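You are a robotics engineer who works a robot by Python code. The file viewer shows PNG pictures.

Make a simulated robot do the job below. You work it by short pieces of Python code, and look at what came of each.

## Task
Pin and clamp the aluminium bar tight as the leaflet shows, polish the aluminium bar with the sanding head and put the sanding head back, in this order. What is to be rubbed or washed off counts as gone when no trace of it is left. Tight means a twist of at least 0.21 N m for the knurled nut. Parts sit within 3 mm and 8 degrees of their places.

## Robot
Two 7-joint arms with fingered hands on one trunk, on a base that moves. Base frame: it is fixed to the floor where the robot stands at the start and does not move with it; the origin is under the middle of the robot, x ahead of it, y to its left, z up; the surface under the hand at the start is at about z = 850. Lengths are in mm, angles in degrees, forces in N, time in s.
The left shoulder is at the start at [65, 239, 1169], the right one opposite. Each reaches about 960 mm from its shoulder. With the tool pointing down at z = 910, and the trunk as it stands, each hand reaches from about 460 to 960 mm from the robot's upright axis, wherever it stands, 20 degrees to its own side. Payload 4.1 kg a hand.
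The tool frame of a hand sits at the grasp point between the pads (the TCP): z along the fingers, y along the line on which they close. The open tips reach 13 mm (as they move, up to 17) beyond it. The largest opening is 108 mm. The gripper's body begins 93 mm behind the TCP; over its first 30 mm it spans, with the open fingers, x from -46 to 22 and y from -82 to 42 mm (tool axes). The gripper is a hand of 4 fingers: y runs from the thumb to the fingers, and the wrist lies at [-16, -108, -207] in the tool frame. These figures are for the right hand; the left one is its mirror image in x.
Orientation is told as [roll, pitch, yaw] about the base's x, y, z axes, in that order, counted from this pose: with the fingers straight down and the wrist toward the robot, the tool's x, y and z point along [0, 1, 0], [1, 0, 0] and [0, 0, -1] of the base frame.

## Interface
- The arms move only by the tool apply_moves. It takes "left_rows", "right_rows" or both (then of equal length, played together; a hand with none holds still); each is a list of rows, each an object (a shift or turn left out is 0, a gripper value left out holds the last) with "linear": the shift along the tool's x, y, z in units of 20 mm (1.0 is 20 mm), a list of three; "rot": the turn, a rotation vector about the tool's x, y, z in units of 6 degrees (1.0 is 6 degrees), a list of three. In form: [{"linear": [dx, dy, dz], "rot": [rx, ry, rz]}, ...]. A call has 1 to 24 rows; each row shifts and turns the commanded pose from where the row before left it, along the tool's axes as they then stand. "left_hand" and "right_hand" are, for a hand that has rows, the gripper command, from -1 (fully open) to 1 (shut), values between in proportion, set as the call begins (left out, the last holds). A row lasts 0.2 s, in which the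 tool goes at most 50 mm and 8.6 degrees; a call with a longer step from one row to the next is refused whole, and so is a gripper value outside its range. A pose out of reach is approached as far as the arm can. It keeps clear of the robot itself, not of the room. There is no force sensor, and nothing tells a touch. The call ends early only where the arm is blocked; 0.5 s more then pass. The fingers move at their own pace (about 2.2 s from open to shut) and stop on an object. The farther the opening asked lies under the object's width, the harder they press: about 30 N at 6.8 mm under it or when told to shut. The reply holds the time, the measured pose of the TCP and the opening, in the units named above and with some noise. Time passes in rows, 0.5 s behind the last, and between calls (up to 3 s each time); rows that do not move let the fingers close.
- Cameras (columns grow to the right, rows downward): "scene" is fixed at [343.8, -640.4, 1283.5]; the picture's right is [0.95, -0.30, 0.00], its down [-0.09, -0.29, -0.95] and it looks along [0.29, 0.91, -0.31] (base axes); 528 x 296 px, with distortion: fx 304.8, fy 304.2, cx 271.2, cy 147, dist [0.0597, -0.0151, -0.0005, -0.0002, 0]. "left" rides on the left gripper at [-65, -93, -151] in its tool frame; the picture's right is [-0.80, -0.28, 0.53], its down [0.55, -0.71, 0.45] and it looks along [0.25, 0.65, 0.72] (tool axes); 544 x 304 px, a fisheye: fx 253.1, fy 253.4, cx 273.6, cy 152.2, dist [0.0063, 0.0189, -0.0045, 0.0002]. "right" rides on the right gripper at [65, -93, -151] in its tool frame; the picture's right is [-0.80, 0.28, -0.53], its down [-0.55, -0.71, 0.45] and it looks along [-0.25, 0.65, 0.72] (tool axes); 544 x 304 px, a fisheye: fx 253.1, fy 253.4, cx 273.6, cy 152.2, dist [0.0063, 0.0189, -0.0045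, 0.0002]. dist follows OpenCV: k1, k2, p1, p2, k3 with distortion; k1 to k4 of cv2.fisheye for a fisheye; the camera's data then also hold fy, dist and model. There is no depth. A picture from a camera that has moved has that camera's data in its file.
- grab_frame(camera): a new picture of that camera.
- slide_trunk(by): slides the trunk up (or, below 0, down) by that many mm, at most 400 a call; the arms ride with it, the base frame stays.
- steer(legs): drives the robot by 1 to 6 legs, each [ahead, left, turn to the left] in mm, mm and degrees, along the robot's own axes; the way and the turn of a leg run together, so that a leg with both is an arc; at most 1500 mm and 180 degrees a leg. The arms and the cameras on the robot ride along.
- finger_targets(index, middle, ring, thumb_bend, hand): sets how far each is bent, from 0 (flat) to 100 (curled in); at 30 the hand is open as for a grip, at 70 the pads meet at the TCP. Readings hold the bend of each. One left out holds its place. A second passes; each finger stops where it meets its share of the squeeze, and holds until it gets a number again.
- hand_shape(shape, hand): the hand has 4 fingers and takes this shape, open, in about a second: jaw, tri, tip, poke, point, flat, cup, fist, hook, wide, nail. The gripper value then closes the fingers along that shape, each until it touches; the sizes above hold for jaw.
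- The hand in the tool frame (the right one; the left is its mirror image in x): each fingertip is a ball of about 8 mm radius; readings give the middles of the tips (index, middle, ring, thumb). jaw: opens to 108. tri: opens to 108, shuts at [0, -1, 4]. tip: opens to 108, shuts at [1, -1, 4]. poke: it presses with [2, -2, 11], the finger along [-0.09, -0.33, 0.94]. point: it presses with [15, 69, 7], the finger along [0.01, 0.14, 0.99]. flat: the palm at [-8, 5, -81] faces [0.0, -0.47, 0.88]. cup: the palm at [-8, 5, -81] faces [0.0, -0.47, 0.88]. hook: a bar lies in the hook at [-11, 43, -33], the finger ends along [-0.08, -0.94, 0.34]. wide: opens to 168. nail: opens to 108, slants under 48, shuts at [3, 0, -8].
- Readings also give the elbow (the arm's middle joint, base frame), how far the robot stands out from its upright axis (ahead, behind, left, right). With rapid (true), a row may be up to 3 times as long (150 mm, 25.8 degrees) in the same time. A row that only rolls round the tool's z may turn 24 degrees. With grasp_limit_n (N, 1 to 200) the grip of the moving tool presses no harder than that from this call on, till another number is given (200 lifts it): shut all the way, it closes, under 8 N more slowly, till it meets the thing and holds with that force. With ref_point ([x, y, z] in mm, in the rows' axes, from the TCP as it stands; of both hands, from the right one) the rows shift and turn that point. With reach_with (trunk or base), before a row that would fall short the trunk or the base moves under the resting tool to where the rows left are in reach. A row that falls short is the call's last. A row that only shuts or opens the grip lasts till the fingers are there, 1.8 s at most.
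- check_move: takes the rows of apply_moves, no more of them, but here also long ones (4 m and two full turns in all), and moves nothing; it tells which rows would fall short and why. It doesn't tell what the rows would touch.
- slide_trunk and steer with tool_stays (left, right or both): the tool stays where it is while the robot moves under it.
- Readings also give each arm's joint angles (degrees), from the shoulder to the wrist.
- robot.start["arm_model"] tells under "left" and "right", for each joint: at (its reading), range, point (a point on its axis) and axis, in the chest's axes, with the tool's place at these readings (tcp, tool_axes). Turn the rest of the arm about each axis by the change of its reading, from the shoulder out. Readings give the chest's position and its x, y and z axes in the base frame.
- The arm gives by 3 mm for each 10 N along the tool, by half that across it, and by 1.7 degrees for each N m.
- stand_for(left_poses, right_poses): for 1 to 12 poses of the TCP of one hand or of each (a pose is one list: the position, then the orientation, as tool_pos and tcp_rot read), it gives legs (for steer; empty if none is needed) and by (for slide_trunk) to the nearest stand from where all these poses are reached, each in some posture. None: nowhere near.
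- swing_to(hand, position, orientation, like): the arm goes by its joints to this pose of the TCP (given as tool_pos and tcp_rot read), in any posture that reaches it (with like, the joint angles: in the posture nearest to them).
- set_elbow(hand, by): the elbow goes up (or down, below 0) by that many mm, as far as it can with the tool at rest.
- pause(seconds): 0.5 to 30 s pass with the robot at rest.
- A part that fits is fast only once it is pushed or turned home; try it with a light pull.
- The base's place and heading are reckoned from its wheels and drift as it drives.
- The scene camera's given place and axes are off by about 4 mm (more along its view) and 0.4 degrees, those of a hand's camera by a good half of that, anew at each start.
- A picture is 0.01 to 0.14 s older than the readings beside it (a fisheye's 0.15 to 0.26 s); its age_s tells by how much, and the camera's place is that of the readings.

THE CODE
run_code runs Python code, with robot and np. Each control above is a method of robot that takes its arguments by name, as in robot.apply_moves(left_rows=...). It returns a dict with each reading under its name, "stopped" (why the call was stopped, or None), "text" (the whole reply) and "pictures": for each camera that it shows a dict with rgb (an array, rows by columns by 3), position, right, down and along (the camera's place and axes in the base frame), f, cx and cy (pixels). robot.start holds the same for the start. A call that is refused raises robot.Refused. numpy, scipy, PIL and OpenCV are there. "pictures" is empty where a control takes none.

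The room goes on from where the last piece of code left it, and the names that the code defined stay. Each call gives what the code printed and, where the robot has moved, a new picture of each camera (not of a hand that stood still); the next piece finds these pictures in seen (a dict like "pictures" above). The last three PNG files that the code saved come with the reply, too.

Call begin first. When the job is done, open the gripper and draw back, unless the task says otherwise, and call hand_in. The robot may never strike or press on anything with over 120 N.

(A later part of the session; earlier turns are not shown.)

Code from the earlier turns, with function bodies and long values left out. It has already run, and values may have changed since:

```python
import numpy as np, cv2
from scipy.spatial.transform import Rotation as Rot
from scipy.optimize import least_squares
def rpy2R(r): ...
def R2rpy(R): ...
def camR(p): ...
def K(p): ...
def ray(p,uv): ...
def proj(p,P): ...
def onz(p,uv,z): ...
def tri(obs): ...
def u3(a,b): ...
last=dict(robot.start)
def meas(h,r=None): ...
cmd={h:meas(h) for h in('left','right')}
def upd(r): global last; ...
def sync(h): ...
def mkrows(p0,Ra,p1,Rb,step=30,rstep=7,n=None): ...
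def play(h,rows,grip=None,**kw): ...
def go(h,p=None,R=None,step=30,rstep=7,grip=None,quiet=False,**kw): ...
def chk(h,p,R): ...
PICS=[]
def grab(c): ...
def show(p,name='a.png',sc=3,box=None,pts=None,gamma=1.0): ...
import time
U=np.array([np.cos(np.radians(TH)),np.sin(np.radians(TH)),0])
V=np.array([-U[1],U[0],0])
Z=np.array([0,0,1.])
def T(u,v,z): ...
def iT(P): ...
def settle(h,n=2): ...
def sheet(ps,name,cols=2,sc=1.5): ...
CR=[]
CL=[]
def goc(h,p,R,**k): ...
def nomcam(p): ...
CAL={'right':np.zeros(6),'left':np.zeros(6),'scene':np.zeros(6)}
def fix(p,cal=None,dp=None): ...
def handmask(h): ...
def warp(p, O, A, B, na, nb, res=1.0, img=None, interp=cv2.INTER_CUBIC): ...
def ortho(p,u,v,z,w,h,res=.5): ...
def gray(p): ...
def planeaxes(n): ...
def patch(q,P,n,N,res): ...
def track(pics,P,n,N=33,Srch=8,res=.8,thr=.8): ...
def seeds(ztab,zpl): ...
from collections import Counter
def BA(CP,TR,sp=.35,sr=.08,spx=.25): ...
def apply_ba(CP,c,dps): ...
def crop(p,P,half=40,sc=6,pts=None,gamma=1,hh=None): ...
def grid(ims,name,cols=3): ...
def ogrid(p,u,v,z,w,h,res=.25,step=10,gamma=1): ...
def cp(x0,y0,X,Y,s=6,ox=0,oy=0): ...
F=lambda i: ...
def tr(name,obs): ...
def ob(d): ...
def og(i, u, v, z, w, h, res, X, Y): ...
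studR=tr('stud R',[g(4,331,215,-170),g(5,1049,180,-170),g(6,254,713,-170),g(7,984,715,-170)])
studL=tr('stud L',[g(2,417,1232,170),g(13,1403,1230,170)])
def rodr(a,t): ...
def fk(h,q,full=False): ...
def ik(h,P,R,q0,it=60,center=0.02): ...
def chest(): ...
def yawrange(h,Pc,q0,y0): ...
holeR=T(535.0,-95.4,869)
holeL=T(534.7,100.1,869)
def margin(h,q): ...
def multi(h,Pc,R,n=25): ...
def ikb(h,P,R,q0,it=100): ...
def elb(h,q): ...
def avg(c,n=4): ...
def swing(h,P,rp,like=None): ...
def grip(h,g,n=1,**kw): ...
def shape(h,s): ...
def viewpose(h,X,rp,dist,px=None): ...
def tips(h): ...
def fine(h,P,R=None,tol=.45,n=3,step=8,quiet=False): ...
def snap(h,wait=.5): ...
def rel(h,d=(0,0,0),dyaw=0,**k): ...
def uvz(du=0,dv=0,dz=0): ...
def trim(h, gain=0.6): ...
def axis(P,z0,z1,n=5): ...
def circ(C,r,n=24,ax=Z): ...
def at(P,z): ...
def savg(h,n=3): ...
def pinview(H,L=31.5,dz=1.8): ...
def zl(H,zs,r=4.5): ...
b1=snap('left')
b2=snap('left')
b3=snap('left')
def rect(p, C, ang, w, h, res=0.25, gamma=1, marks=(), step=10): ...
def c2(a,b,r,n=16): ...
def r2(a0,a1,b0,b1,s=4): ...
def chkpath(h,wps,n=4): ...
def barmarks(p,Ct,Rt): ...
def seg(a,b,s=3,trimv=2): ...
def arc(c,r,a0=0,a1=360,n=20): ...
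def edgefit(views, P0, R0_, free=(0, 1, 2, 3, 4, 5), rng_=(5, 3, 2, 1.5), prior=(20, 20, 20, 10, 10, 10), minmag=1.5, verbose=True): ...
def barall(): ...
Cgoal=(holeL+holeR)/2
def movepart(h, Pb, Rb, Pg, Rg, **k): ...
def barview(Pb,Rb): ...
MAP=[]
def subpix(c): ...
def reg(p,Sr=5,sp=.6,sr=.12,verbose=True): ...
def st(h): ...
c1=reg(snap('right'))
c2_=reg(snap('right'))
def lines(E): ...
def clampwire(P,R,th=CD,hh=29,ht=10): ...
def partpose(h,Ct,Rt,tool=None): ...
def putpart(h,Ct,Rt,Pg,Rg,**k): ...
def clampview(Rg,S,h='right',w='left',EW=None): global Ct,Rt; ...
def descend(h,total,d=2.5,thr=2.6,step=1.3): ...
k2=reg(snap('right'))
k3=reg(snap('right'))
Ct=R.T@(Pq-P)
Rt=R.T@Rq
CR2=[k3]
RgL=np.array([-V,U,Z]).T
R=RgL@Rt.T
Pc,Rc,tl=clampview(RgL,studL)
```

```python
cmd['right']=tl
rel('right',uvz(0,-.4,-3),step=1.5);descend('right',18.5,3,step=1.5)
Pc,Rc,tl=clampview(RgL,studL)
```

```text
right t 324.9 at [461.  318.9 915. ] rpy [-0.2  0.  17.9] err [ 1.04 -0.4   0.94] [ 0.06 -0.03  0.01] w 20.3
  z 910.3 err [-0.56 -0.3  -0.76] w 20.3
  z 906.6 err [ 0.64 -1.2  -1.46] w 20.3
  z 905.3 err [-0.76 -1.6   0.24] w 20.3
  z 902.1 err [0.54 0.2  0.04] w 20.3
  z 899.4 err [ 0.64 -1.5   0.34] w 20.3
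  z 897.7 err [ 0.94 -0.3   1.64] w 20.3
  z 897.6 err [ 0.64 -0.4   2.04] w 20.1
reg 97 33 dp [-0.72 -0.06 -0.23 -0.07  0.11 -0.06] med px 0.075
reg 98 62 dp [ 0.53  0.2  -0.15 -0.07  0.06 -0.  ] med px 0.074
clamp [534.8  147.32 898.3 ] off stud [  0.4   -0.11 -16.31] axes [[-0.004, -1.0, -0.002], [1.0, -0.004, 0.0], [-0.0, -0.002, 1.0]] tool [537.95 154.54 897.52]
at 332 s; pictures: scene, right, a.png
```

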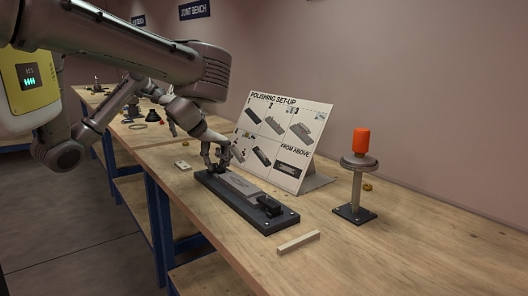

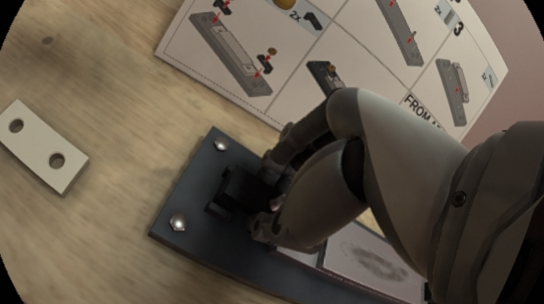

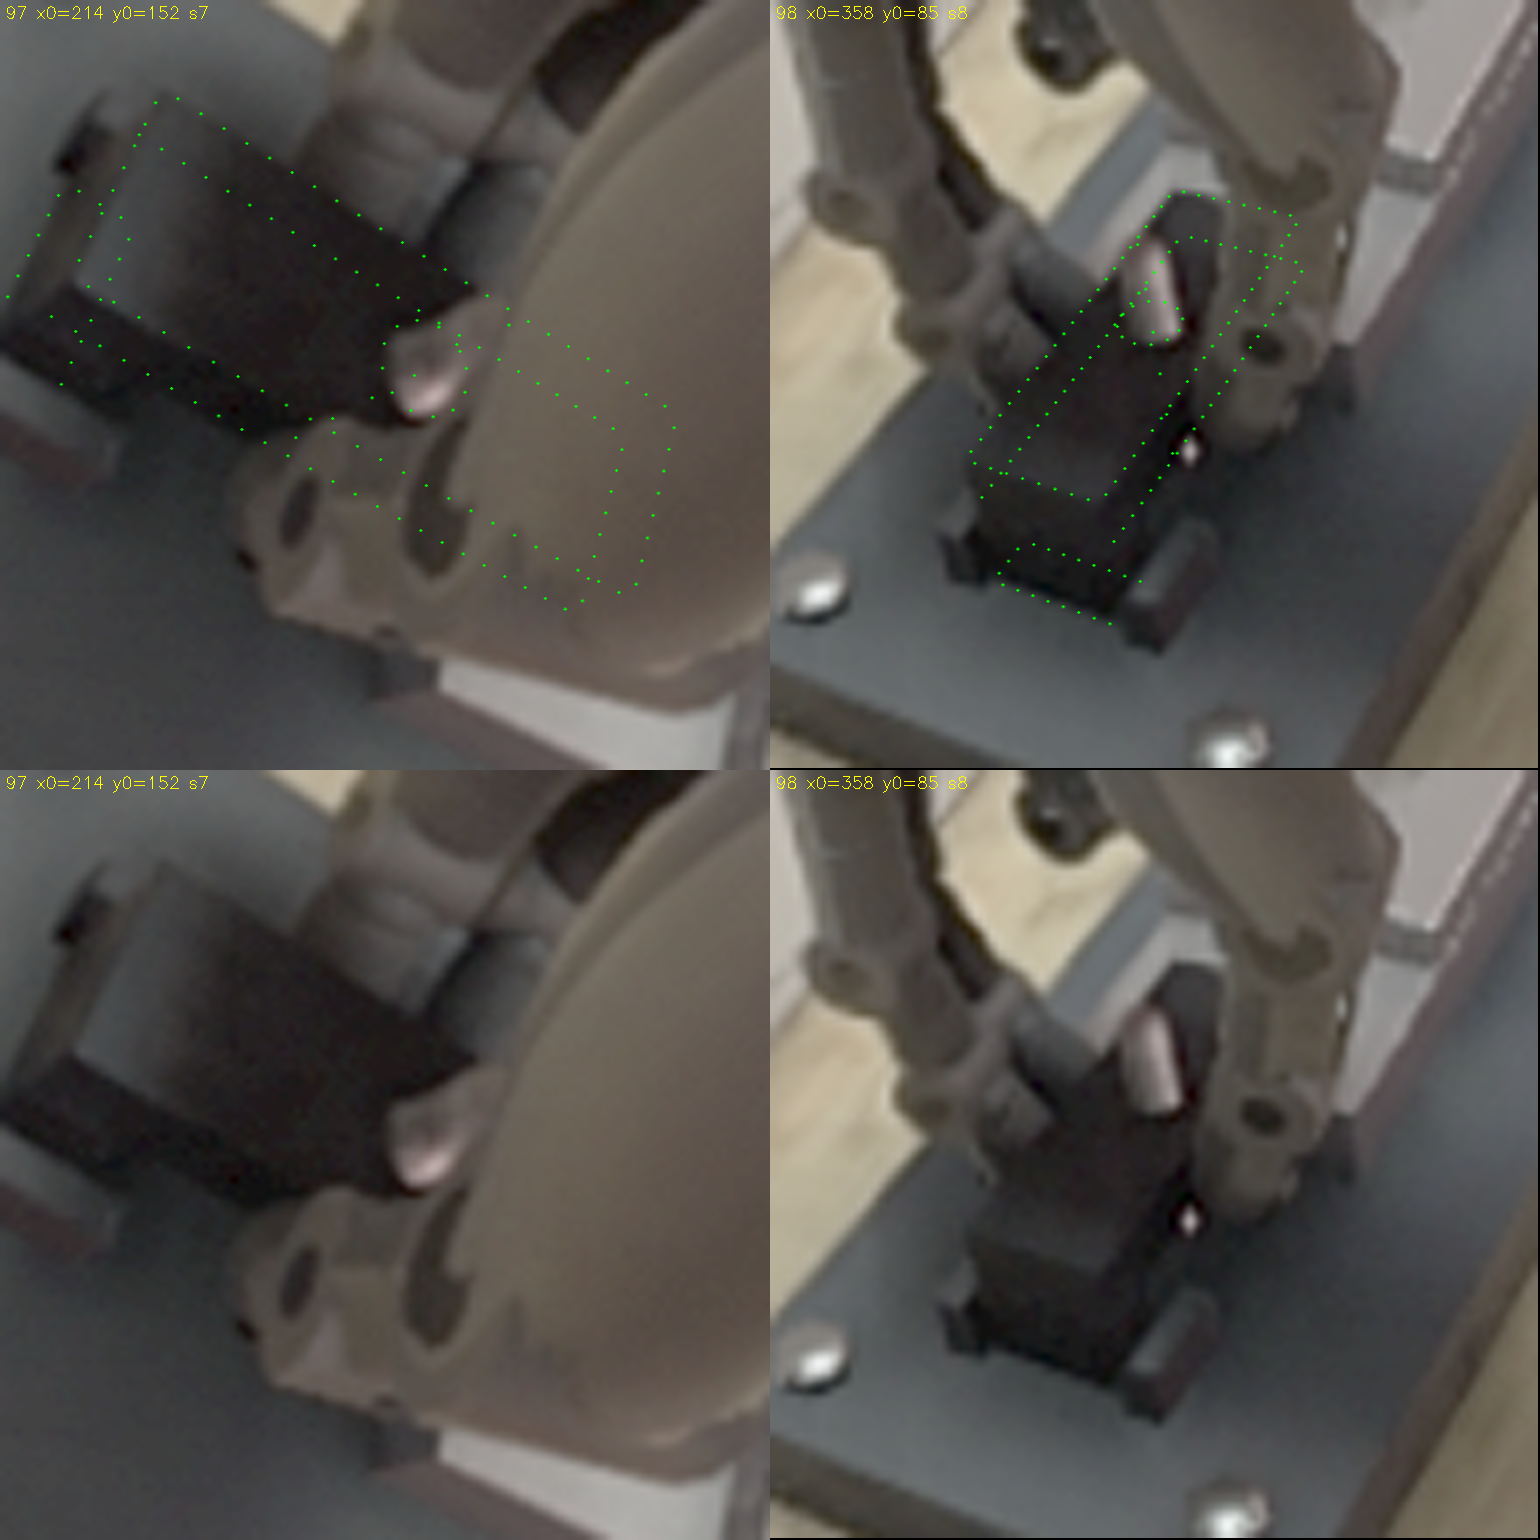

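```python
rel('right',(0,0,1));grip('right',.12);rel('right',(0,0,75),step=12)
goc('right',T(535,30,990),[0,0,18.7]);k4=snap('right')
CP2=CR[:8]+[c1,c2_,k2]+CR2+[PICS[84],k4,PICS[68],PICS[23]]+CL[:6]+[b1,b2,b3,PICS[67],PICS[94],PICS[52],PICS[76]]
print([p['id'] for p in CP2])
for p in CP2: p.pop('g',None);gray(p)
def seeds2():
    S=[(m[0],m[1],'leaf') for m in MAP if m[1][2]<.9]
    for u in np.arange(400,900,14):
        for v in np.arange(-520,680,14):
            if 460<u<620 and -245<v<250: continue
            if u>645 and -130<v<340: continue
            if 440<u<530 and 260<v<410: continue
            if 450<u<600 and -365<v<-250: continue
            if 670<u<830 and -330<v<-190: continue
            if 590<u<900 and 350<v<560: continue
            S.append((T(u,v,848.5),Z,'tab'))
    return S
t0=time.time();Q=[fix(p) for p in CP2];TR2=[]
for P,n,k in seeds2():
    o=track(Q,P,n,Srch=9,thr=.78)
    if o: TR2.append((P,n,k,o))
cnt=Counter(i for t in TR2 for i,_ in t[3])
print(time.time()-t0,Counter(t[2] for t in TR2),{CP2[i]['id']:cnt[i] for i in range(len(CP2))})
```

```text
right t 332.8 at [460.6 318.9 897.4] rpy [-0.2 -0.2 18. ] err [ 0.64 -0.4   0.84] [ 0.12 -0.22  0.11] w 20.7
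right g 0.12 w 47.6 bend [52.0, 52.0, 95.0, 52.0] tips [[9.2, 31.4, 3.8], [-9.6, 30.9, 4.1], [-26.8, -7.5, -59.8], [-2.9, -32.1, 2.4]] pos [460.1, 318.6, 896.1]
right t 336.1 at [460.1 318.8 971.6] rpy [-0.2 -0.2 18. ] err [ 0.14 -0.5   0.04] [ 0.12 -0.22  0.11] w 47.7
right t 337.6 at [498.5 198.3 989.3] rpy [ 0.1 -0.3 18.5] err [ 1.36 -1.64 -0.7 ] [ 0.19 -0.25 -0.2 ] w 47.7
[2, 3, 4, 5, 6, 7, 8, 9, 69, 70, 81, 82, 87, 88, 89, 90, 91, 92, 84, 99, 68, 23, 10, 11, 12, 13, 14, 15, 53, 54, 55, 67, 94, 52, 76]
24.71580195426941 Counter({'tab': 105, 'leaf': 76}) {2: 77, 3: 65, 4: 54, 5: 71, 6: 34, 7: 20, 8: 58, 9: 82, 69: 20, 70: 13, 81: 41, 82: 11, 87: 9, 88: 15, 89: 27, 90: 37, 91: 41, 92: 48, 84: 7, 99: 47, 68: 71, 23: 32, 10: 76, 11: 37, 12: 59, 13: 73, 14: 73, 15: 56, 53: 82, 54: 31, 55: 33, 67: 47, 94: 73, 52: 15, 76: 23}
at 338 s; pictures: scene, right
```

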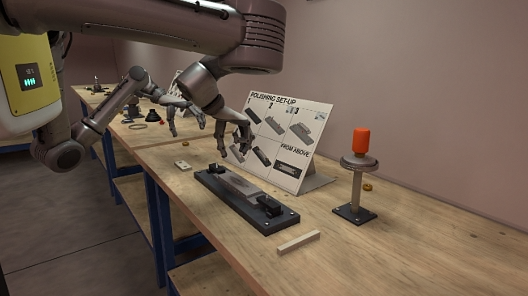

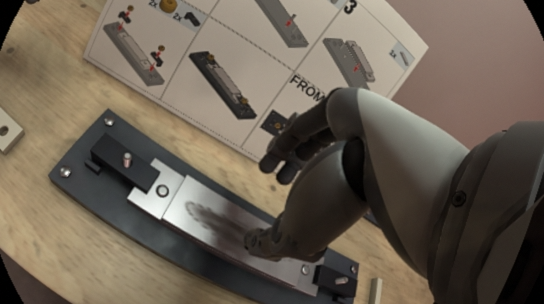

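```python
OLDCAL={k:v.copy() for k,v in CAL.items()};OLDQ=[fix(p) for p in CP2]
c,dps,X2=BA(CP2,TR2,sp=.5,sr=.1,spx=.2)
print(dps.std(0));print(np.c_[[p['id'] for p in CP2],dps][8:20])
# old positions of the same tracks
Xo=np.array([tri([(OLDQ[i],uv) for i,uv in t[3] if 'dp' in CP2[i]] )[0] if sum('dp' in CP2[i] for i,_ in t[3])>=4 else [np.nan]*3 for t in TR2])
ok=~np.isnan(Xo[:,0]);ok[ok]=np.linalg.norm(X2[ok]-Xo[ok],axis=1)<8
d=X2[ok]-Xo[ok];print('shift uvz',iT(np.median(d,0)),d.std(0),ok.sum())
k2_=np.array([t[2] for t in TR2]);Xt=X2[k2_=='tab'];print('tab z',np.median(Xt[:,2]))
```

```text
median px 0.0333764043759146 rms 0.0779223291658135
right [-1.01 -4.28 -4.03  0.17 -0.09  0.06] [0.23 0.25 0.77 0.04 0.03 0.04]
left [ 1.16 -0.85  1.95 -0.04  0.08  0.09] [0.31 0.34 0.78 0.05 0.04 0.04]
[0.49 0.57 0.43 0.06 0.05 0.04]
[[69.    0.28 -0.01  0.16  0.04 -0.05  0.03]
 [70.   -0.5   0.82  0.17  0.12 -0.01  0.09]
 [81.    0.2  -0.33 -0.09  0.04  0.   -0.06]
 [82.   -0.34 -0.16 -0.08 -0.02  0.03 -0.02]
 [87.    0.21 -0.31  0.48 -0.07 -0.03  0.03]
 [88.   -0.3  -0.55  0.17 -0.02  0.08  0.  ]
 [89.   -0.17 -0.58 -0.26 -0.01 -0.01 -0.  ]
 [90.   -0.37  0.78  0.06 -0.05  0.03  0.03]
 [91.   -0.62  0.29 -0.65 -0.02  0.05 -0.03]
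 [92.    0.25 -0.36 -0.28  0.06  0.02  0.02]
 [84.    0.34 -0.05 -0.19 -0.01 -0.01  0.04]
 [99.   -1.01  0.71 -0.44 -0.06  0.04  0.04]]
shift uvz [1.3  1.42 1.33] [0.37 0.29 0.52] 142
tab z 849.2909147402186
at 338 s; pictures: none, as the robot has not moved
```

```python
g=lambda i,X_,Y,v:og(i,533,v,869,200,130,.25,X_%800,Y%520)
obsR=[g(4,331,215,-170),g(5,1049,180,-170),g(6,254,713,-170),g(7,984,715,-170)];obsL=[g(2,417,1232,170),g(13,1403,1230,170)]
a_,b_=Xo[ok],X2[ok];ma,mb=a_.mean(0),b_.mean(0);Rfit=Rot.align_vectors(b_-mb,a_-ma)[0].as_matrix()
new=lambda P:(np.array(P)-ma)@Rfit.T+mb
apply_ba(CP2,c,dps)
Qc=[fix(p) for p in CP2];MAP=[]
for t,Xp in zip(TR2,X2):
    refs={}
    for i,uv in t[3]:
        g_=patch(Qc[i],Xp,t[1],33,.8)
        if g_ is not None: refs[i]=g_
    if refs: MAP.append((Xp.copy(),t[1],refs))
print(iT(new(studR)),iT(new(studL)))
studR=tr('stud R',obsR);studL=tr('stud L',obsL)
holeR,holeL,Cgoal=new(holeR),new(holeL),new(Cgoal);print(iT(holeR),iT(holeL))
nL=T(601,625,858);nR=T(885,-185,858)
ims=[crop(PICS[i],nL,25,10) for i in(1,11,22,23)]+[crop(PICS[i],nR,25,10) for i in(4,6,69,91)]
grid(ims,'a.png',4)
```

```text
[ 535.74 -141.35  915.4 ] [535.66 149.03 915.45]
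stud R [552.97  38.06 915.41] uvz [ 535.98 -141.24  915.41] [0.1, 0.12, 0.2, 0.11]
stud L [459.69 312.88 915.44] uvz [535.74 148.98 915.44] [0.13, 0.13]
[536.11 -93.83 870.  ] [536.07 101.67 869.87]
at 338 s; pictures: a.png
```

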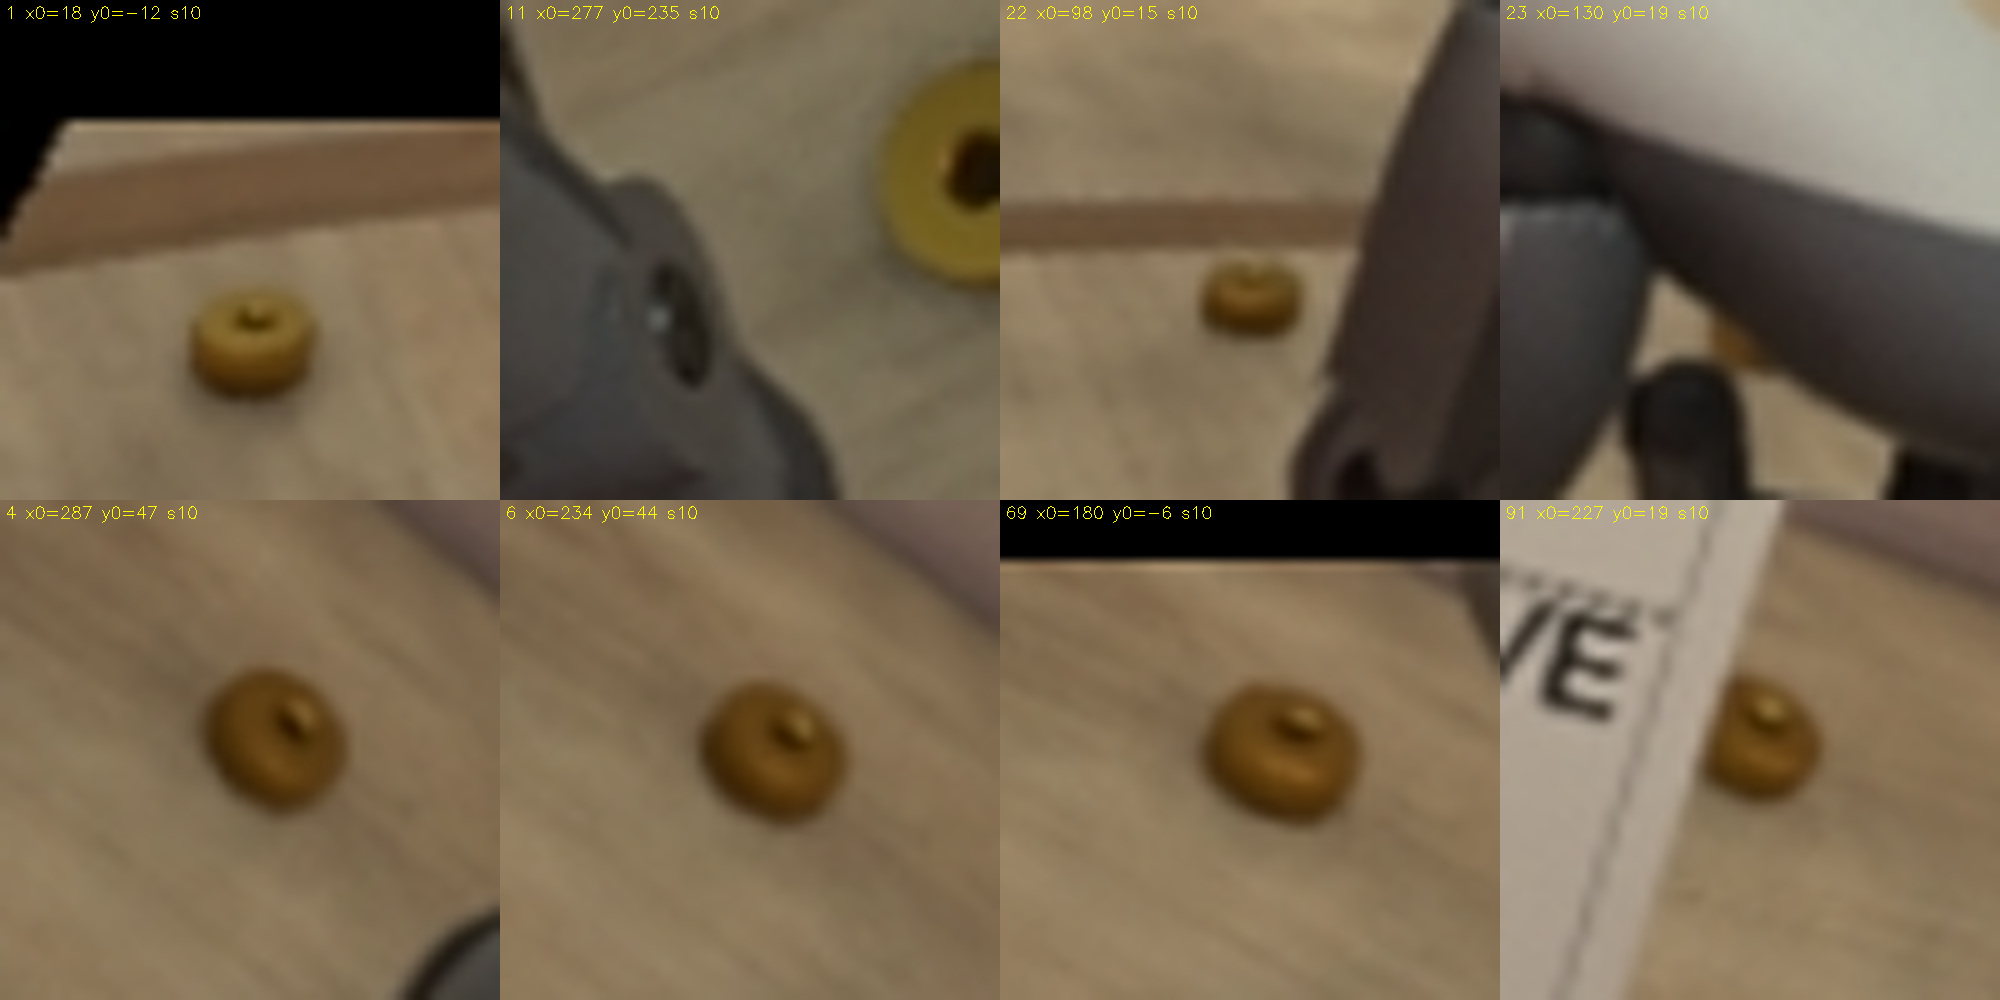

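```python
rel('left',(0,0,20))
goc('left',T(560,500,1000),[0,0,-5]);shape('left','tri')
goc('left',T(620,660,960),[0,0,-5],grip=.1);st('left');n1=reg(snap('left'))
goc('left',T(570,660,930),[0,0,-30]);st('left');n2=reg(snap('left'))
nL=T(601,603,863)
grid([crop(p,nL,35,10) for p in(n1,n2,PICS[11])],'a.png',3)
```

```text
left t 339.2 at [ 384.8  489.5 1006. ] rpy [ -9.8 -14.8  -8.2] err [1.26 0.73 1.  ] [ 0.22  0.17 -0.15] w 87.5
left t 340.9 at [ 372.3  653.9 1004.2] rpy [-0.4  0.1 -5. ] err [2.17 0.75 4.2 ] [-0.39  0.13  0.  ] w 87.5
left tri w 104.2 [[-8.4, 57.4, 4.9], [9.8, 61.0, 5.0], [26.7, -7.6, -54.5], [6.7, -60.5, 1.4]]
left t 343.5 at [377.6 826.2 960.8] rpy [-0.3  0.1 -5.2] err [1.93 2.26 0.8 ] [-0.29  0.13 -0.2 ] w 47.1
left [-0.1, 53.0, 45.1, 69.5, 64.8, -83.9, -47.6] elbow [93.2, 559.1, 1122.6] to cam 1236 chest z 1333.3
reg 100 16 dp [ 0.   -0.18  0.37 -0.06  0.05 -0.01] med px 0.092
left t 345.1 at [328.9 809.5 931.5] rpy [  0.4   0.3 -30.1] err [0.59 1.59 1.5 ] [ 0.5   0.06 -0.1 ] w 46.9
left [-2.6, 56.0, 43.8, 61.2, 76.1, -93.0, -75.2] elbow [76.7, 571.4, 1136.4] to cam 1250 chest z 1333.7
reg 101 12 dp [-0.25  0.15  0.15  0.01  0.05  0.01] med px 0.076
at 346 s; pictures: scene, left
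```

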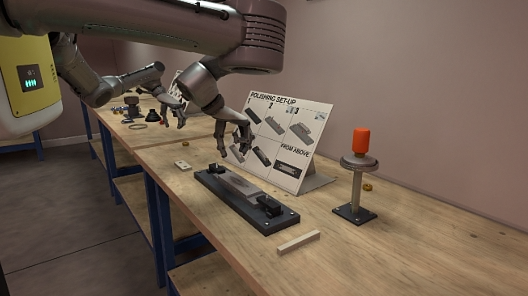

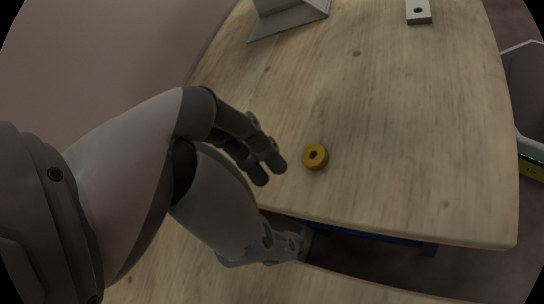

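```python
def nutmask(p,P,half=30):
    q=fix(p);c=proj(q,P);x0,y0=int(c[0])-half,int(c[1])-half
    im=cv2.copyMakeBorder(p['rgb'],100,100,100,100,cv2.BORDER_REPLICATE)[y0+100:y0+100+2*half,x0+100:x0+100+2*half].astype(float)
    im=cv2.resize(im,None,fx=4,fy=4,interpolation=cv2.INTER_CUBIC)
    return im,x0,y0
def silhouette(q,C,r,h,n=40):
    pts=proj(q,np.r_[circ(C,r,n),circ(C-h*Z,r,n)]).astype(np.float32);return cv2.convexHull(pts)[:,0]
def nutedge(p,P,half=24,thr=.43):
    im,x0,y0=nutmask(p,P,half);b=im[...,2]/np.maximum(im[...,0],1)
    m=(cv2.GaussianBlur(b,(0,0),1.5)<thr).astype(np.uint8)
    cs,_=cv2.findContours(m,cv2.RETR_EXTERNAL,cv2.CHAIN_APPROX_NONE);c=max(cs,key=cv2.contourArea)[:,0]
    return (c[::3]+.5)/4-.5+[x0,y0]
def fitnut(ps,P,r=14.5,h=13,free=5):
    E=[nutedge(p,P-6*Z) for p in ps];Qs=[fix(p) for p in ps]
    def f(x):
        y=np.r_[x,[r,h][len(x)-3:]] if len(x)>=3 else np.r_[x,P[2],r,h]
        return np.concatenate([[cv2.pointPolygonTest(S_,(float(a),float(b)),True) for a,b in e] for q,e in zip(Qs,E) for S_ in [silhouette(q,y[:3],y[3],y[4]).reshape(-1,1,2)]])
    x0=np.r_[P,r,h][:free]
    o=least_squares(lambda d:f(x0+d-100),np.full(free,100.),diff_step=1e-3,loss='soft_l1',f_scale=.5);x=x0+o.x-100
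    print('nut',x,iT(np.r_[x,P[2]][:3]),'med',np.median(abs(o.fun)).round(2));return x
x=fitnut([n1,n2,PICS[11],PICS[1]],nL)
nutL=x[:3];NR,NH=x[3],x[4]
grid([crop(p,nutL,25,12,np.r_[circ(nutL,NR),circ(nutL-NH*Z,NR),circ(nutL,4.5,12)]) for p in(n1,n2,PICS[11])],'a.png',3)
x=fitnut([PICS[i] for i in(4,6,69,70,9,81)],T(885,-185,863),NR,NH,3);nutR=x[:3]
```

```text
nut [375.47 750.6  860.17  14.37   9.65] [596.3  590.6  860.17] med 0.2
nut [905.06 108.28 862.93] [ 892.   -187.61  862.93] med 0.28
at 346 s; pictures: a.png
```

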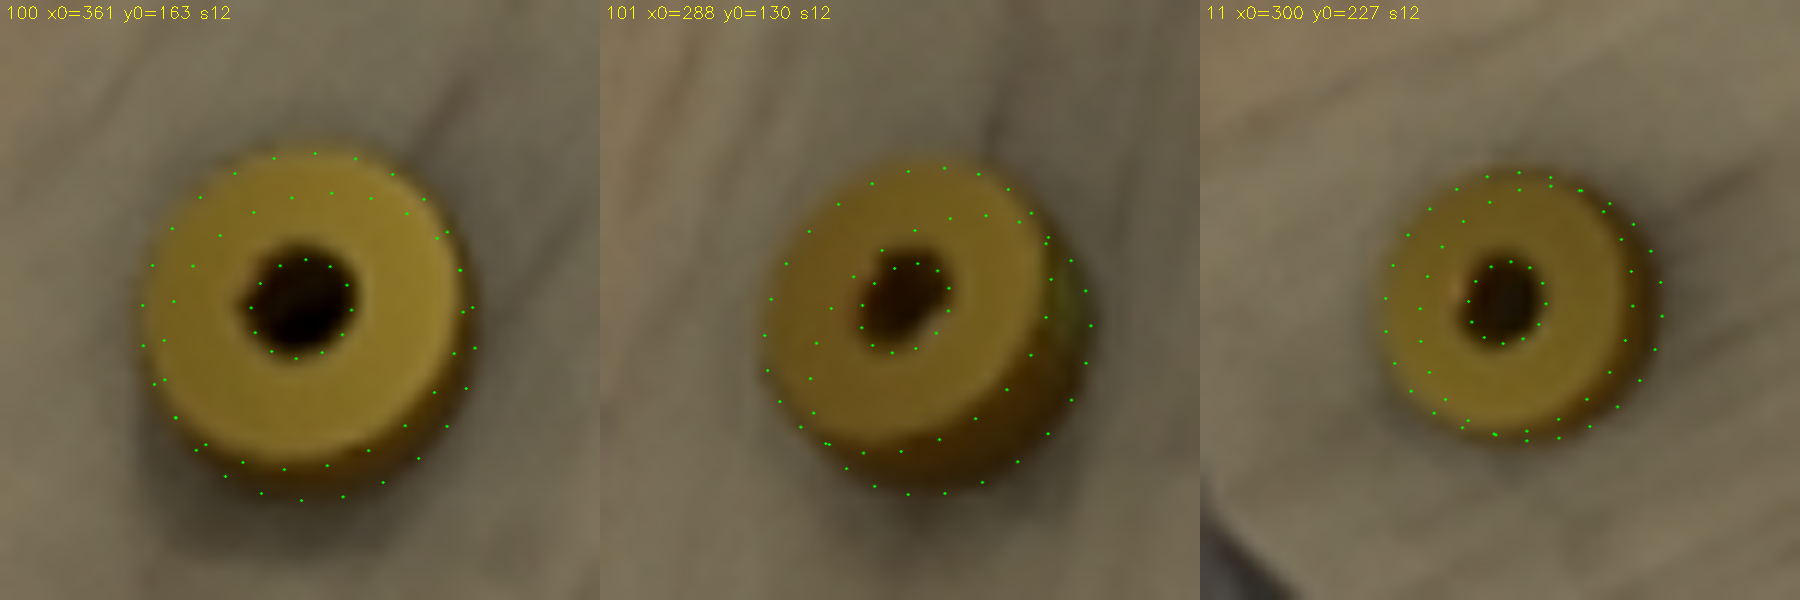

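```python
def sweep(h,Pc,q0,y0,ds=10,lim=270):
    out=[]
    for s in(-1,1):
        qq=np.array(q0,float);y=y0
        while abs(y-y0)<lim:
            q2,e=ik(h,Pc,rpy2R([0,0,y+s*ds]),qq,16)
            if e>2 or abs(q2-qq).max()>35: break
            qq=q2;y+=s*ds
        out.append(y)
    return out
for zc in(1330,1430):
    for y0 in(-30,-100):
        Pc=at(studL,912)-np.array([4,2,zc])
        for q in multi('left',Pc,rpy2R([0,0,y0]),12)[:4]:
            print(zc,y0,q.round(),round(margin('left',q)),(fk('left',q,True)[3][3]+[4,2,zc]).round(),sweep('left',Pc,q,y0))
```

```text
1330 -30 [  50.   84.  -83.  117. -135.   25. -138.] 27 [ 228.  594. 1330.] [-80, 240]
1330 -30 [  -4.   21.   18.  115. -134.   86.  146.] 26 [ 73. 384. 975.] [-300, 0]
1330 -30 [ 28.  82. -76. 128.  12. -31.  63.] 16 [ 177.  606. 1279.] [-300, 60]
1330 -30 [ -7.  38. -10. 131.  38. -74.   1.] 13 [  58.  469. 1024.] [-280, 120]
1330 -100 [ 21.  63. -38.  91. -76.  71.  92.] 44 [ 202.  564. 1172.] [-370, 0]
1330 -100 [ 16.  60. -27. 114.  94. -76. -65.] 30 [ 183.  559. 1150.] [-280, 120]
1330 -100 [ 39.  76. -62. 114. 108. -52. -69.] 30 [ 235.  584. 1270.] [-280, 50]
1430 -30 [ 33.  73. -91. 110. -13. -23.  86.] 34 [ 211.  585. 1332.] [-300, 80]
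1430 -30 [  6.  64. -52. 116.  20. -35.  37.] 28 [ 120.  570. 1243.] [-300, 140]
1430 -30 [  -8.   15.   16.  103. -137.   73.  134.] 27 [  47.  349. 1064.] [-300, 0]
1430 -30 [ -9.  13.   1. 117.  31. -76. -27.] 27 [  43.  327. 1058.] [-300, 140]
1430 -100 [ 32.  66. -63. 103. 103. -51. -76.] 41 [ 241.  561. 1301.] [-300, 140]
1430 -100 [  53.   67. -106.   85.  -31.   37.   59.] 41 [ 300.  546. 1359.] [-330, 80]
1430 -100 [ 14.  50. -29.  78. -88.  75.  83.] 40 [ 186.  516. 1189.] [-330, 0]
1430 -100 [  65.  -13.  110.   81.  -53. -108. -166.] 6 [ 401.  124. 1247.] [-110, 20]
at 346 s; pictures: none, as the robot has not moved
```

```python
nutL=at(nutL,861.3)
RY=rpy2R([0,0,-20]);nt=np.array([0,1.1,0])
Gp=at(nutL-RY@nt,863)
go('left',at(Gp,920),RY,grip=.15);trim('left');go('left',at(Gp,885),RY,step=10)
p=reg(snap('left'));cmd['left']=(p['tool'][0]+p['dp'][:3],cmd['left'][1]);go('left',at(Gp,868),RY,step=5)
descend('left',9,1.5,thr=1.8)
p=reg(snap('left'));print(p['tool'][0]+p['dp'][:3]-Gp,cmd['left'][0],last['left_fingertips'])
grid([crop(p,nutL,45,9,np.r_[circ(nutL,15),tips('left')],gamma=.7)],'a.png',1)
```

```text
left t 346.7 at [376.1 750.9 922.3] rpy [  0.1   0.3 -19.9] err [ 1.66 -0.08  2.3 ] [0.2  0.25 0.1 ] w 45.9
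left t 348.0 at [373.4 751.5 885.3] rpy [  0.2   0.2 -20. ] err [-1.04  0.52  0.3 ] [ 0.26  0.12 -0.  ] w 45.9
reg 102 12 dp [ 0.44  0.47  0.18  0.02 -0.02 -0.  ] med px 0.126
left t 349.5 at [374.4 751.1 867.8] rpy [  0.2   0.2 -20. ] err [-0.04  0.12 -0.2 ] [ 0.26  0.12 -0.  ] w 45.9
  z 866.9 err [-0.64  0.72  0.4 ] w 45.9
  z 865.5 err [-0.54  0.02  0.5 ] w 45.9
  z 864.4 err [-0.04  1.12  0.9 ] w 45.9
  z 862.1 err [0.36 0.52 0.1 ] w 46.0
  z 862.0 err [0.16 0.72 1.5 ] w 46.0
  z 861.6 err [0.86 0.32 2.6 ] w 47.0
resist
reg 103 11 dp [-0.46 -0.5   0.43 -0.05 -0.1  -0.03] med px 0.081
[0.14 0.19 0.03] [374.44 750.98 859.  ] [[-8.8, 30.8, 3.8], [9.4, 31.1, 4.5], [27.1, -7.5, -60.5], [3.3, -30.7, 2.5]]
at 354 s; pictures: scene, left, a.png
```

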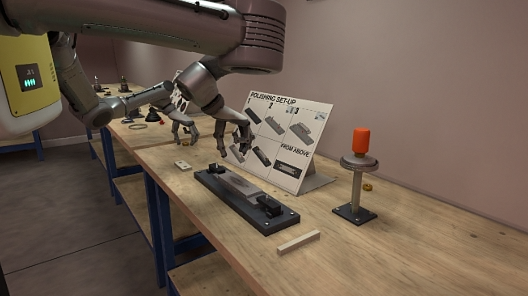

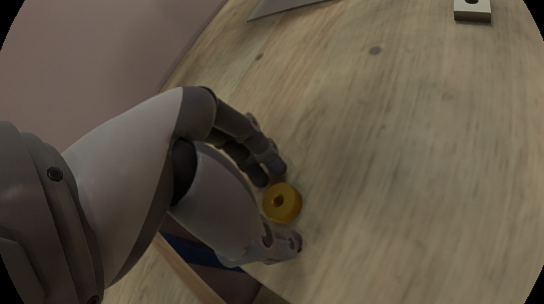

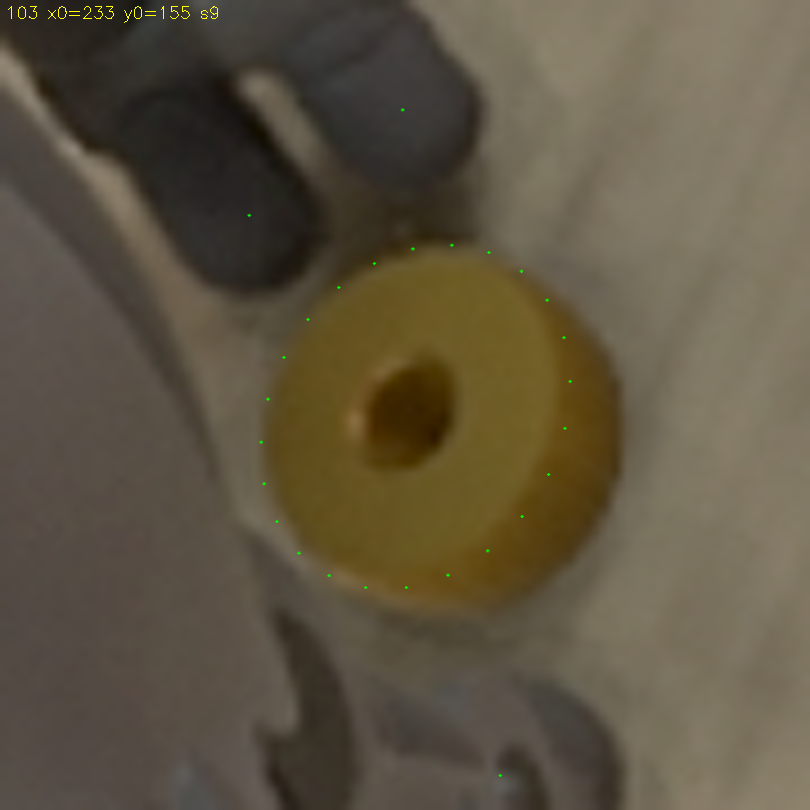

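```python
go('left',at(cmd['left'][0],861.7));grip('left',1,grasp_limit_n=10);grip('left',1,n=3)
m0=snap('left')
rel('left',(0,0,10),step=2.5);rel('left',(0,0,20),step=6);m1=snap('left');print(last['left_fingertips'])
P,R=m0['tool'];Nt=R.T@(nutL-P);print(Nt)
def nutwire(C,R=np.eye(3)): 
    ax=R[:,2];return np.r_[circ(C,14,24,ax),circ(C-10.5*ax,15,24,ax),circ(C,4.7,12,ax)]
grid([crop(q,q['tool'][0],45,9,nutwire(q['tool'][0]+q['tool'][1]@Nt),gamma=.7) for q in(m0,m1)],'a.png',2)
```

```text
left t 355.0 at [374.9 751.6 862. ] rpy [  0.2   0.1 -20. ] err [0.46 0.62 0.3 ] [ 0.22  0.03 -0.  ] w 45.7
left g 1 w 32.8 bend [58.0, 59.0, 95.0, 58.0] tips [[-9.7, 24.0, 4.1], [8.8, 22.5, 3.7], [27.1, -7.5, -60.5], [2.0, -26.2, 3.0]] pos [374.6, 751.6, 862.3]
left g 1 w 19.9 bend [62.0, 63.0, 98.0, 62.0] tips [[-10.0, 18.0, 5.0], [8.8, 16.8, 4.1], [26.9, -7.2, -63.6], [0.7, -20.8, 3.0]] pos [374.7, 751.7, 862.3]
left t 358.6 at [374.3 750.5 871.9] rpy [  0.1   0.  -20. ] err [-0.14 -0.48  0.2 ] [ 0.09 -0.03 -0.  ] w 19.1
left t 359.9 at [374.3 750.1 893.1] rpy [  0.1   0.  -20. ] err [-0.14 -0.88  1.4 ] [ 0.09 -0.03 -0.  ] w 19.5
[[-10.0, 18.0, 5.0], [10.1, 16.0, 3.8], [27.2, -4.5, -70.6], [0.1, -19.5, 3.4]]
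[-0.58  1.09  1.42]
at 360 s; pictures: scene, left, a.png
```

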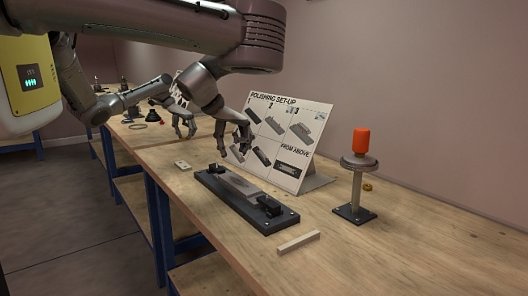

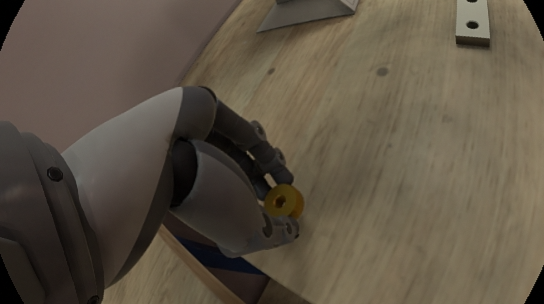

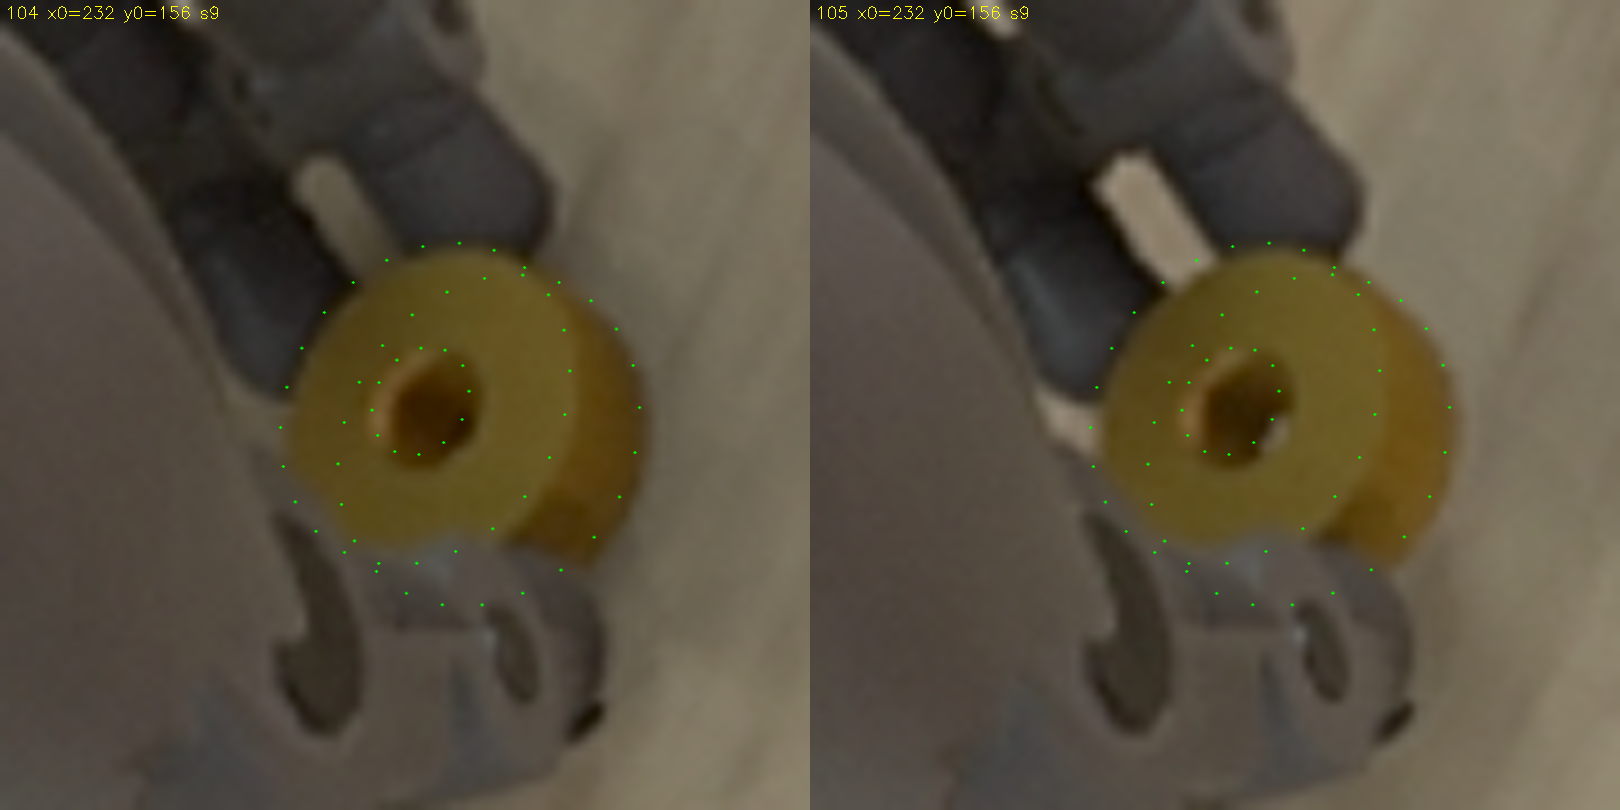

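```python
goc('right',T(545,-10,975),[12,-15,50]);st('right')
rel('left',(0,0,80),step=15)
RY=rpy2R([0,0,0])
ENUT=np.r_[arc((0,0,0),14.0,n=40),arc((0,0,0),5.0,n=12)]
Nt=np.array([-1.5,0.5,1.4])
print(chkpath('left',[(T(560,400,975),[0,0,-10]),(at(studL,975),[0,0,0]),(at(studL,925),[0,0,0]),(at(studL,925),[0,0,-90]),(at(studL,925),[0,0,-180]),(at(studL,925),[0,0,-240])]))
goc('left',T(560,400,975),[0,0,-10],step=25);st('left')
goc('left',at(studL,975)-RY@Nt*[1,1,0],RY,step=25);st('left');trim('left');go('left',at(studL,938)-RY@Nt*[1,1,0],RY,step=10);st('left')
def truetool(p):
    P,R=p['tool'];d=p.get('dp',np.zeros(6));return P+d[:3],Rot.from_rotvec(np.radians(d[3:])).as_matrix()@R
def nutview(S,h,w,C=None,n=2):
    a=reg(savg(h,n));b=reg(savg(w,n));P,R=truetool(a)
    if C is None: C=P+R@Nt
    print('tool',iT(P),'nut off stud',iT(C-S),last[h+'_fingertips'])
    pts=np.r_[nutwire(C),axis(S,898,915.4,3)]
    grid([crop(a,C-6*Z,42,9,pts,gamma=.6),crop(b,C-10*Z,32,12,pts,gamma=.6),crop(a,C-6*Z,42,9,None,gamma=.6),crop(b,C-10*Z,32,12,None,gamma=.6)],'a.png',2)
    return a,b
a,b=nutview(studL,'left','right')
```

```text
right t 362.1 at [519.5 165.  975.6] rpy [ 11.9 -15.2  50.1] err [ 0.06 -0.26  0.6 ] [ 0.09 -0.2   0.07] w 47.7
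right [77.8, 27.9, -89.3, 98.7, -145.8, 30.0, -109.4] elbow [463.0, -295.4, 1284.8] to cam 365 chest z 1334.4
left t 363.8 at [375.1 750.9 973.1] rpy [  0.1   0.  -20. ] err [ 0.66 -0.08  1.4 ] [ 0.09 -0.03 -0.  ] w 20.0
every row is in reach
left fingertips at the last pose, as now bent (base frame): [[457.0, 333.0, 921.0], [441.0, 321.0, 922.0], [437.0, 295.0, 997.0], [468.0, 294.0, 922.0]]
left t 366.1 at [400.5 557.2 975. ] rpy [ -0.3  -0.3 -10.4] err [-1.69 -1.23  0.  ] [-0.35 -0.24 -0.4 ] w 20.7
left [-8.5, 29.6, 36.2, 123.7, 52.3, -93.5, -18.5] elbow [36.5, 440.2, 1011.4] to cam 1156 chest z 1334.7
left t 368.9 at [456.5 314.2 976.7] rpy [-0.1 -0.3 -0.2] err [-2.69 -0.18  1.7 ] [-0.1 -0.3 -0.2] w 21.3
left [-1.6, 12.6, -1.8, 139.7, 9.2, -99.5, 10.4] elbow [93.0, 320.8, 959.8] to cam 1045 chest z 1333.2
left t 370.2 at [458.8 314.8 936.5] rpy [-0.1 -0.3 -0.3] err [-0.39  0.42 -1.5 ] [-0.1 -0.3 -0.3] w 20.6
left [-5.2, 11.5, -3.0, 135.3, 7.6, -91.8, 8.9] elbow [65.3, 313.7, 956.7] to cam 1046 chest z 1333.2
reg 106 38 dp [ 0.47  0.36  0.1  -0.04 -0.11 -0.05] med px 0.087
reg 107 58 dp [ 0.91  0.99 -0.16 -0.1  -0.05 -0.  ] med px 0.089
tool [534.97 150.93 938.  ] nut off stud [-0.78  0.37 21.16] [[-10.0, 18.1, 5.0], [8.9, 17.7, 3.8], [27.2, -4.5, -70.6], [1.0, -21.2, 2.7]]
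at 371 s; pictures: scene, right, left, a.png
```

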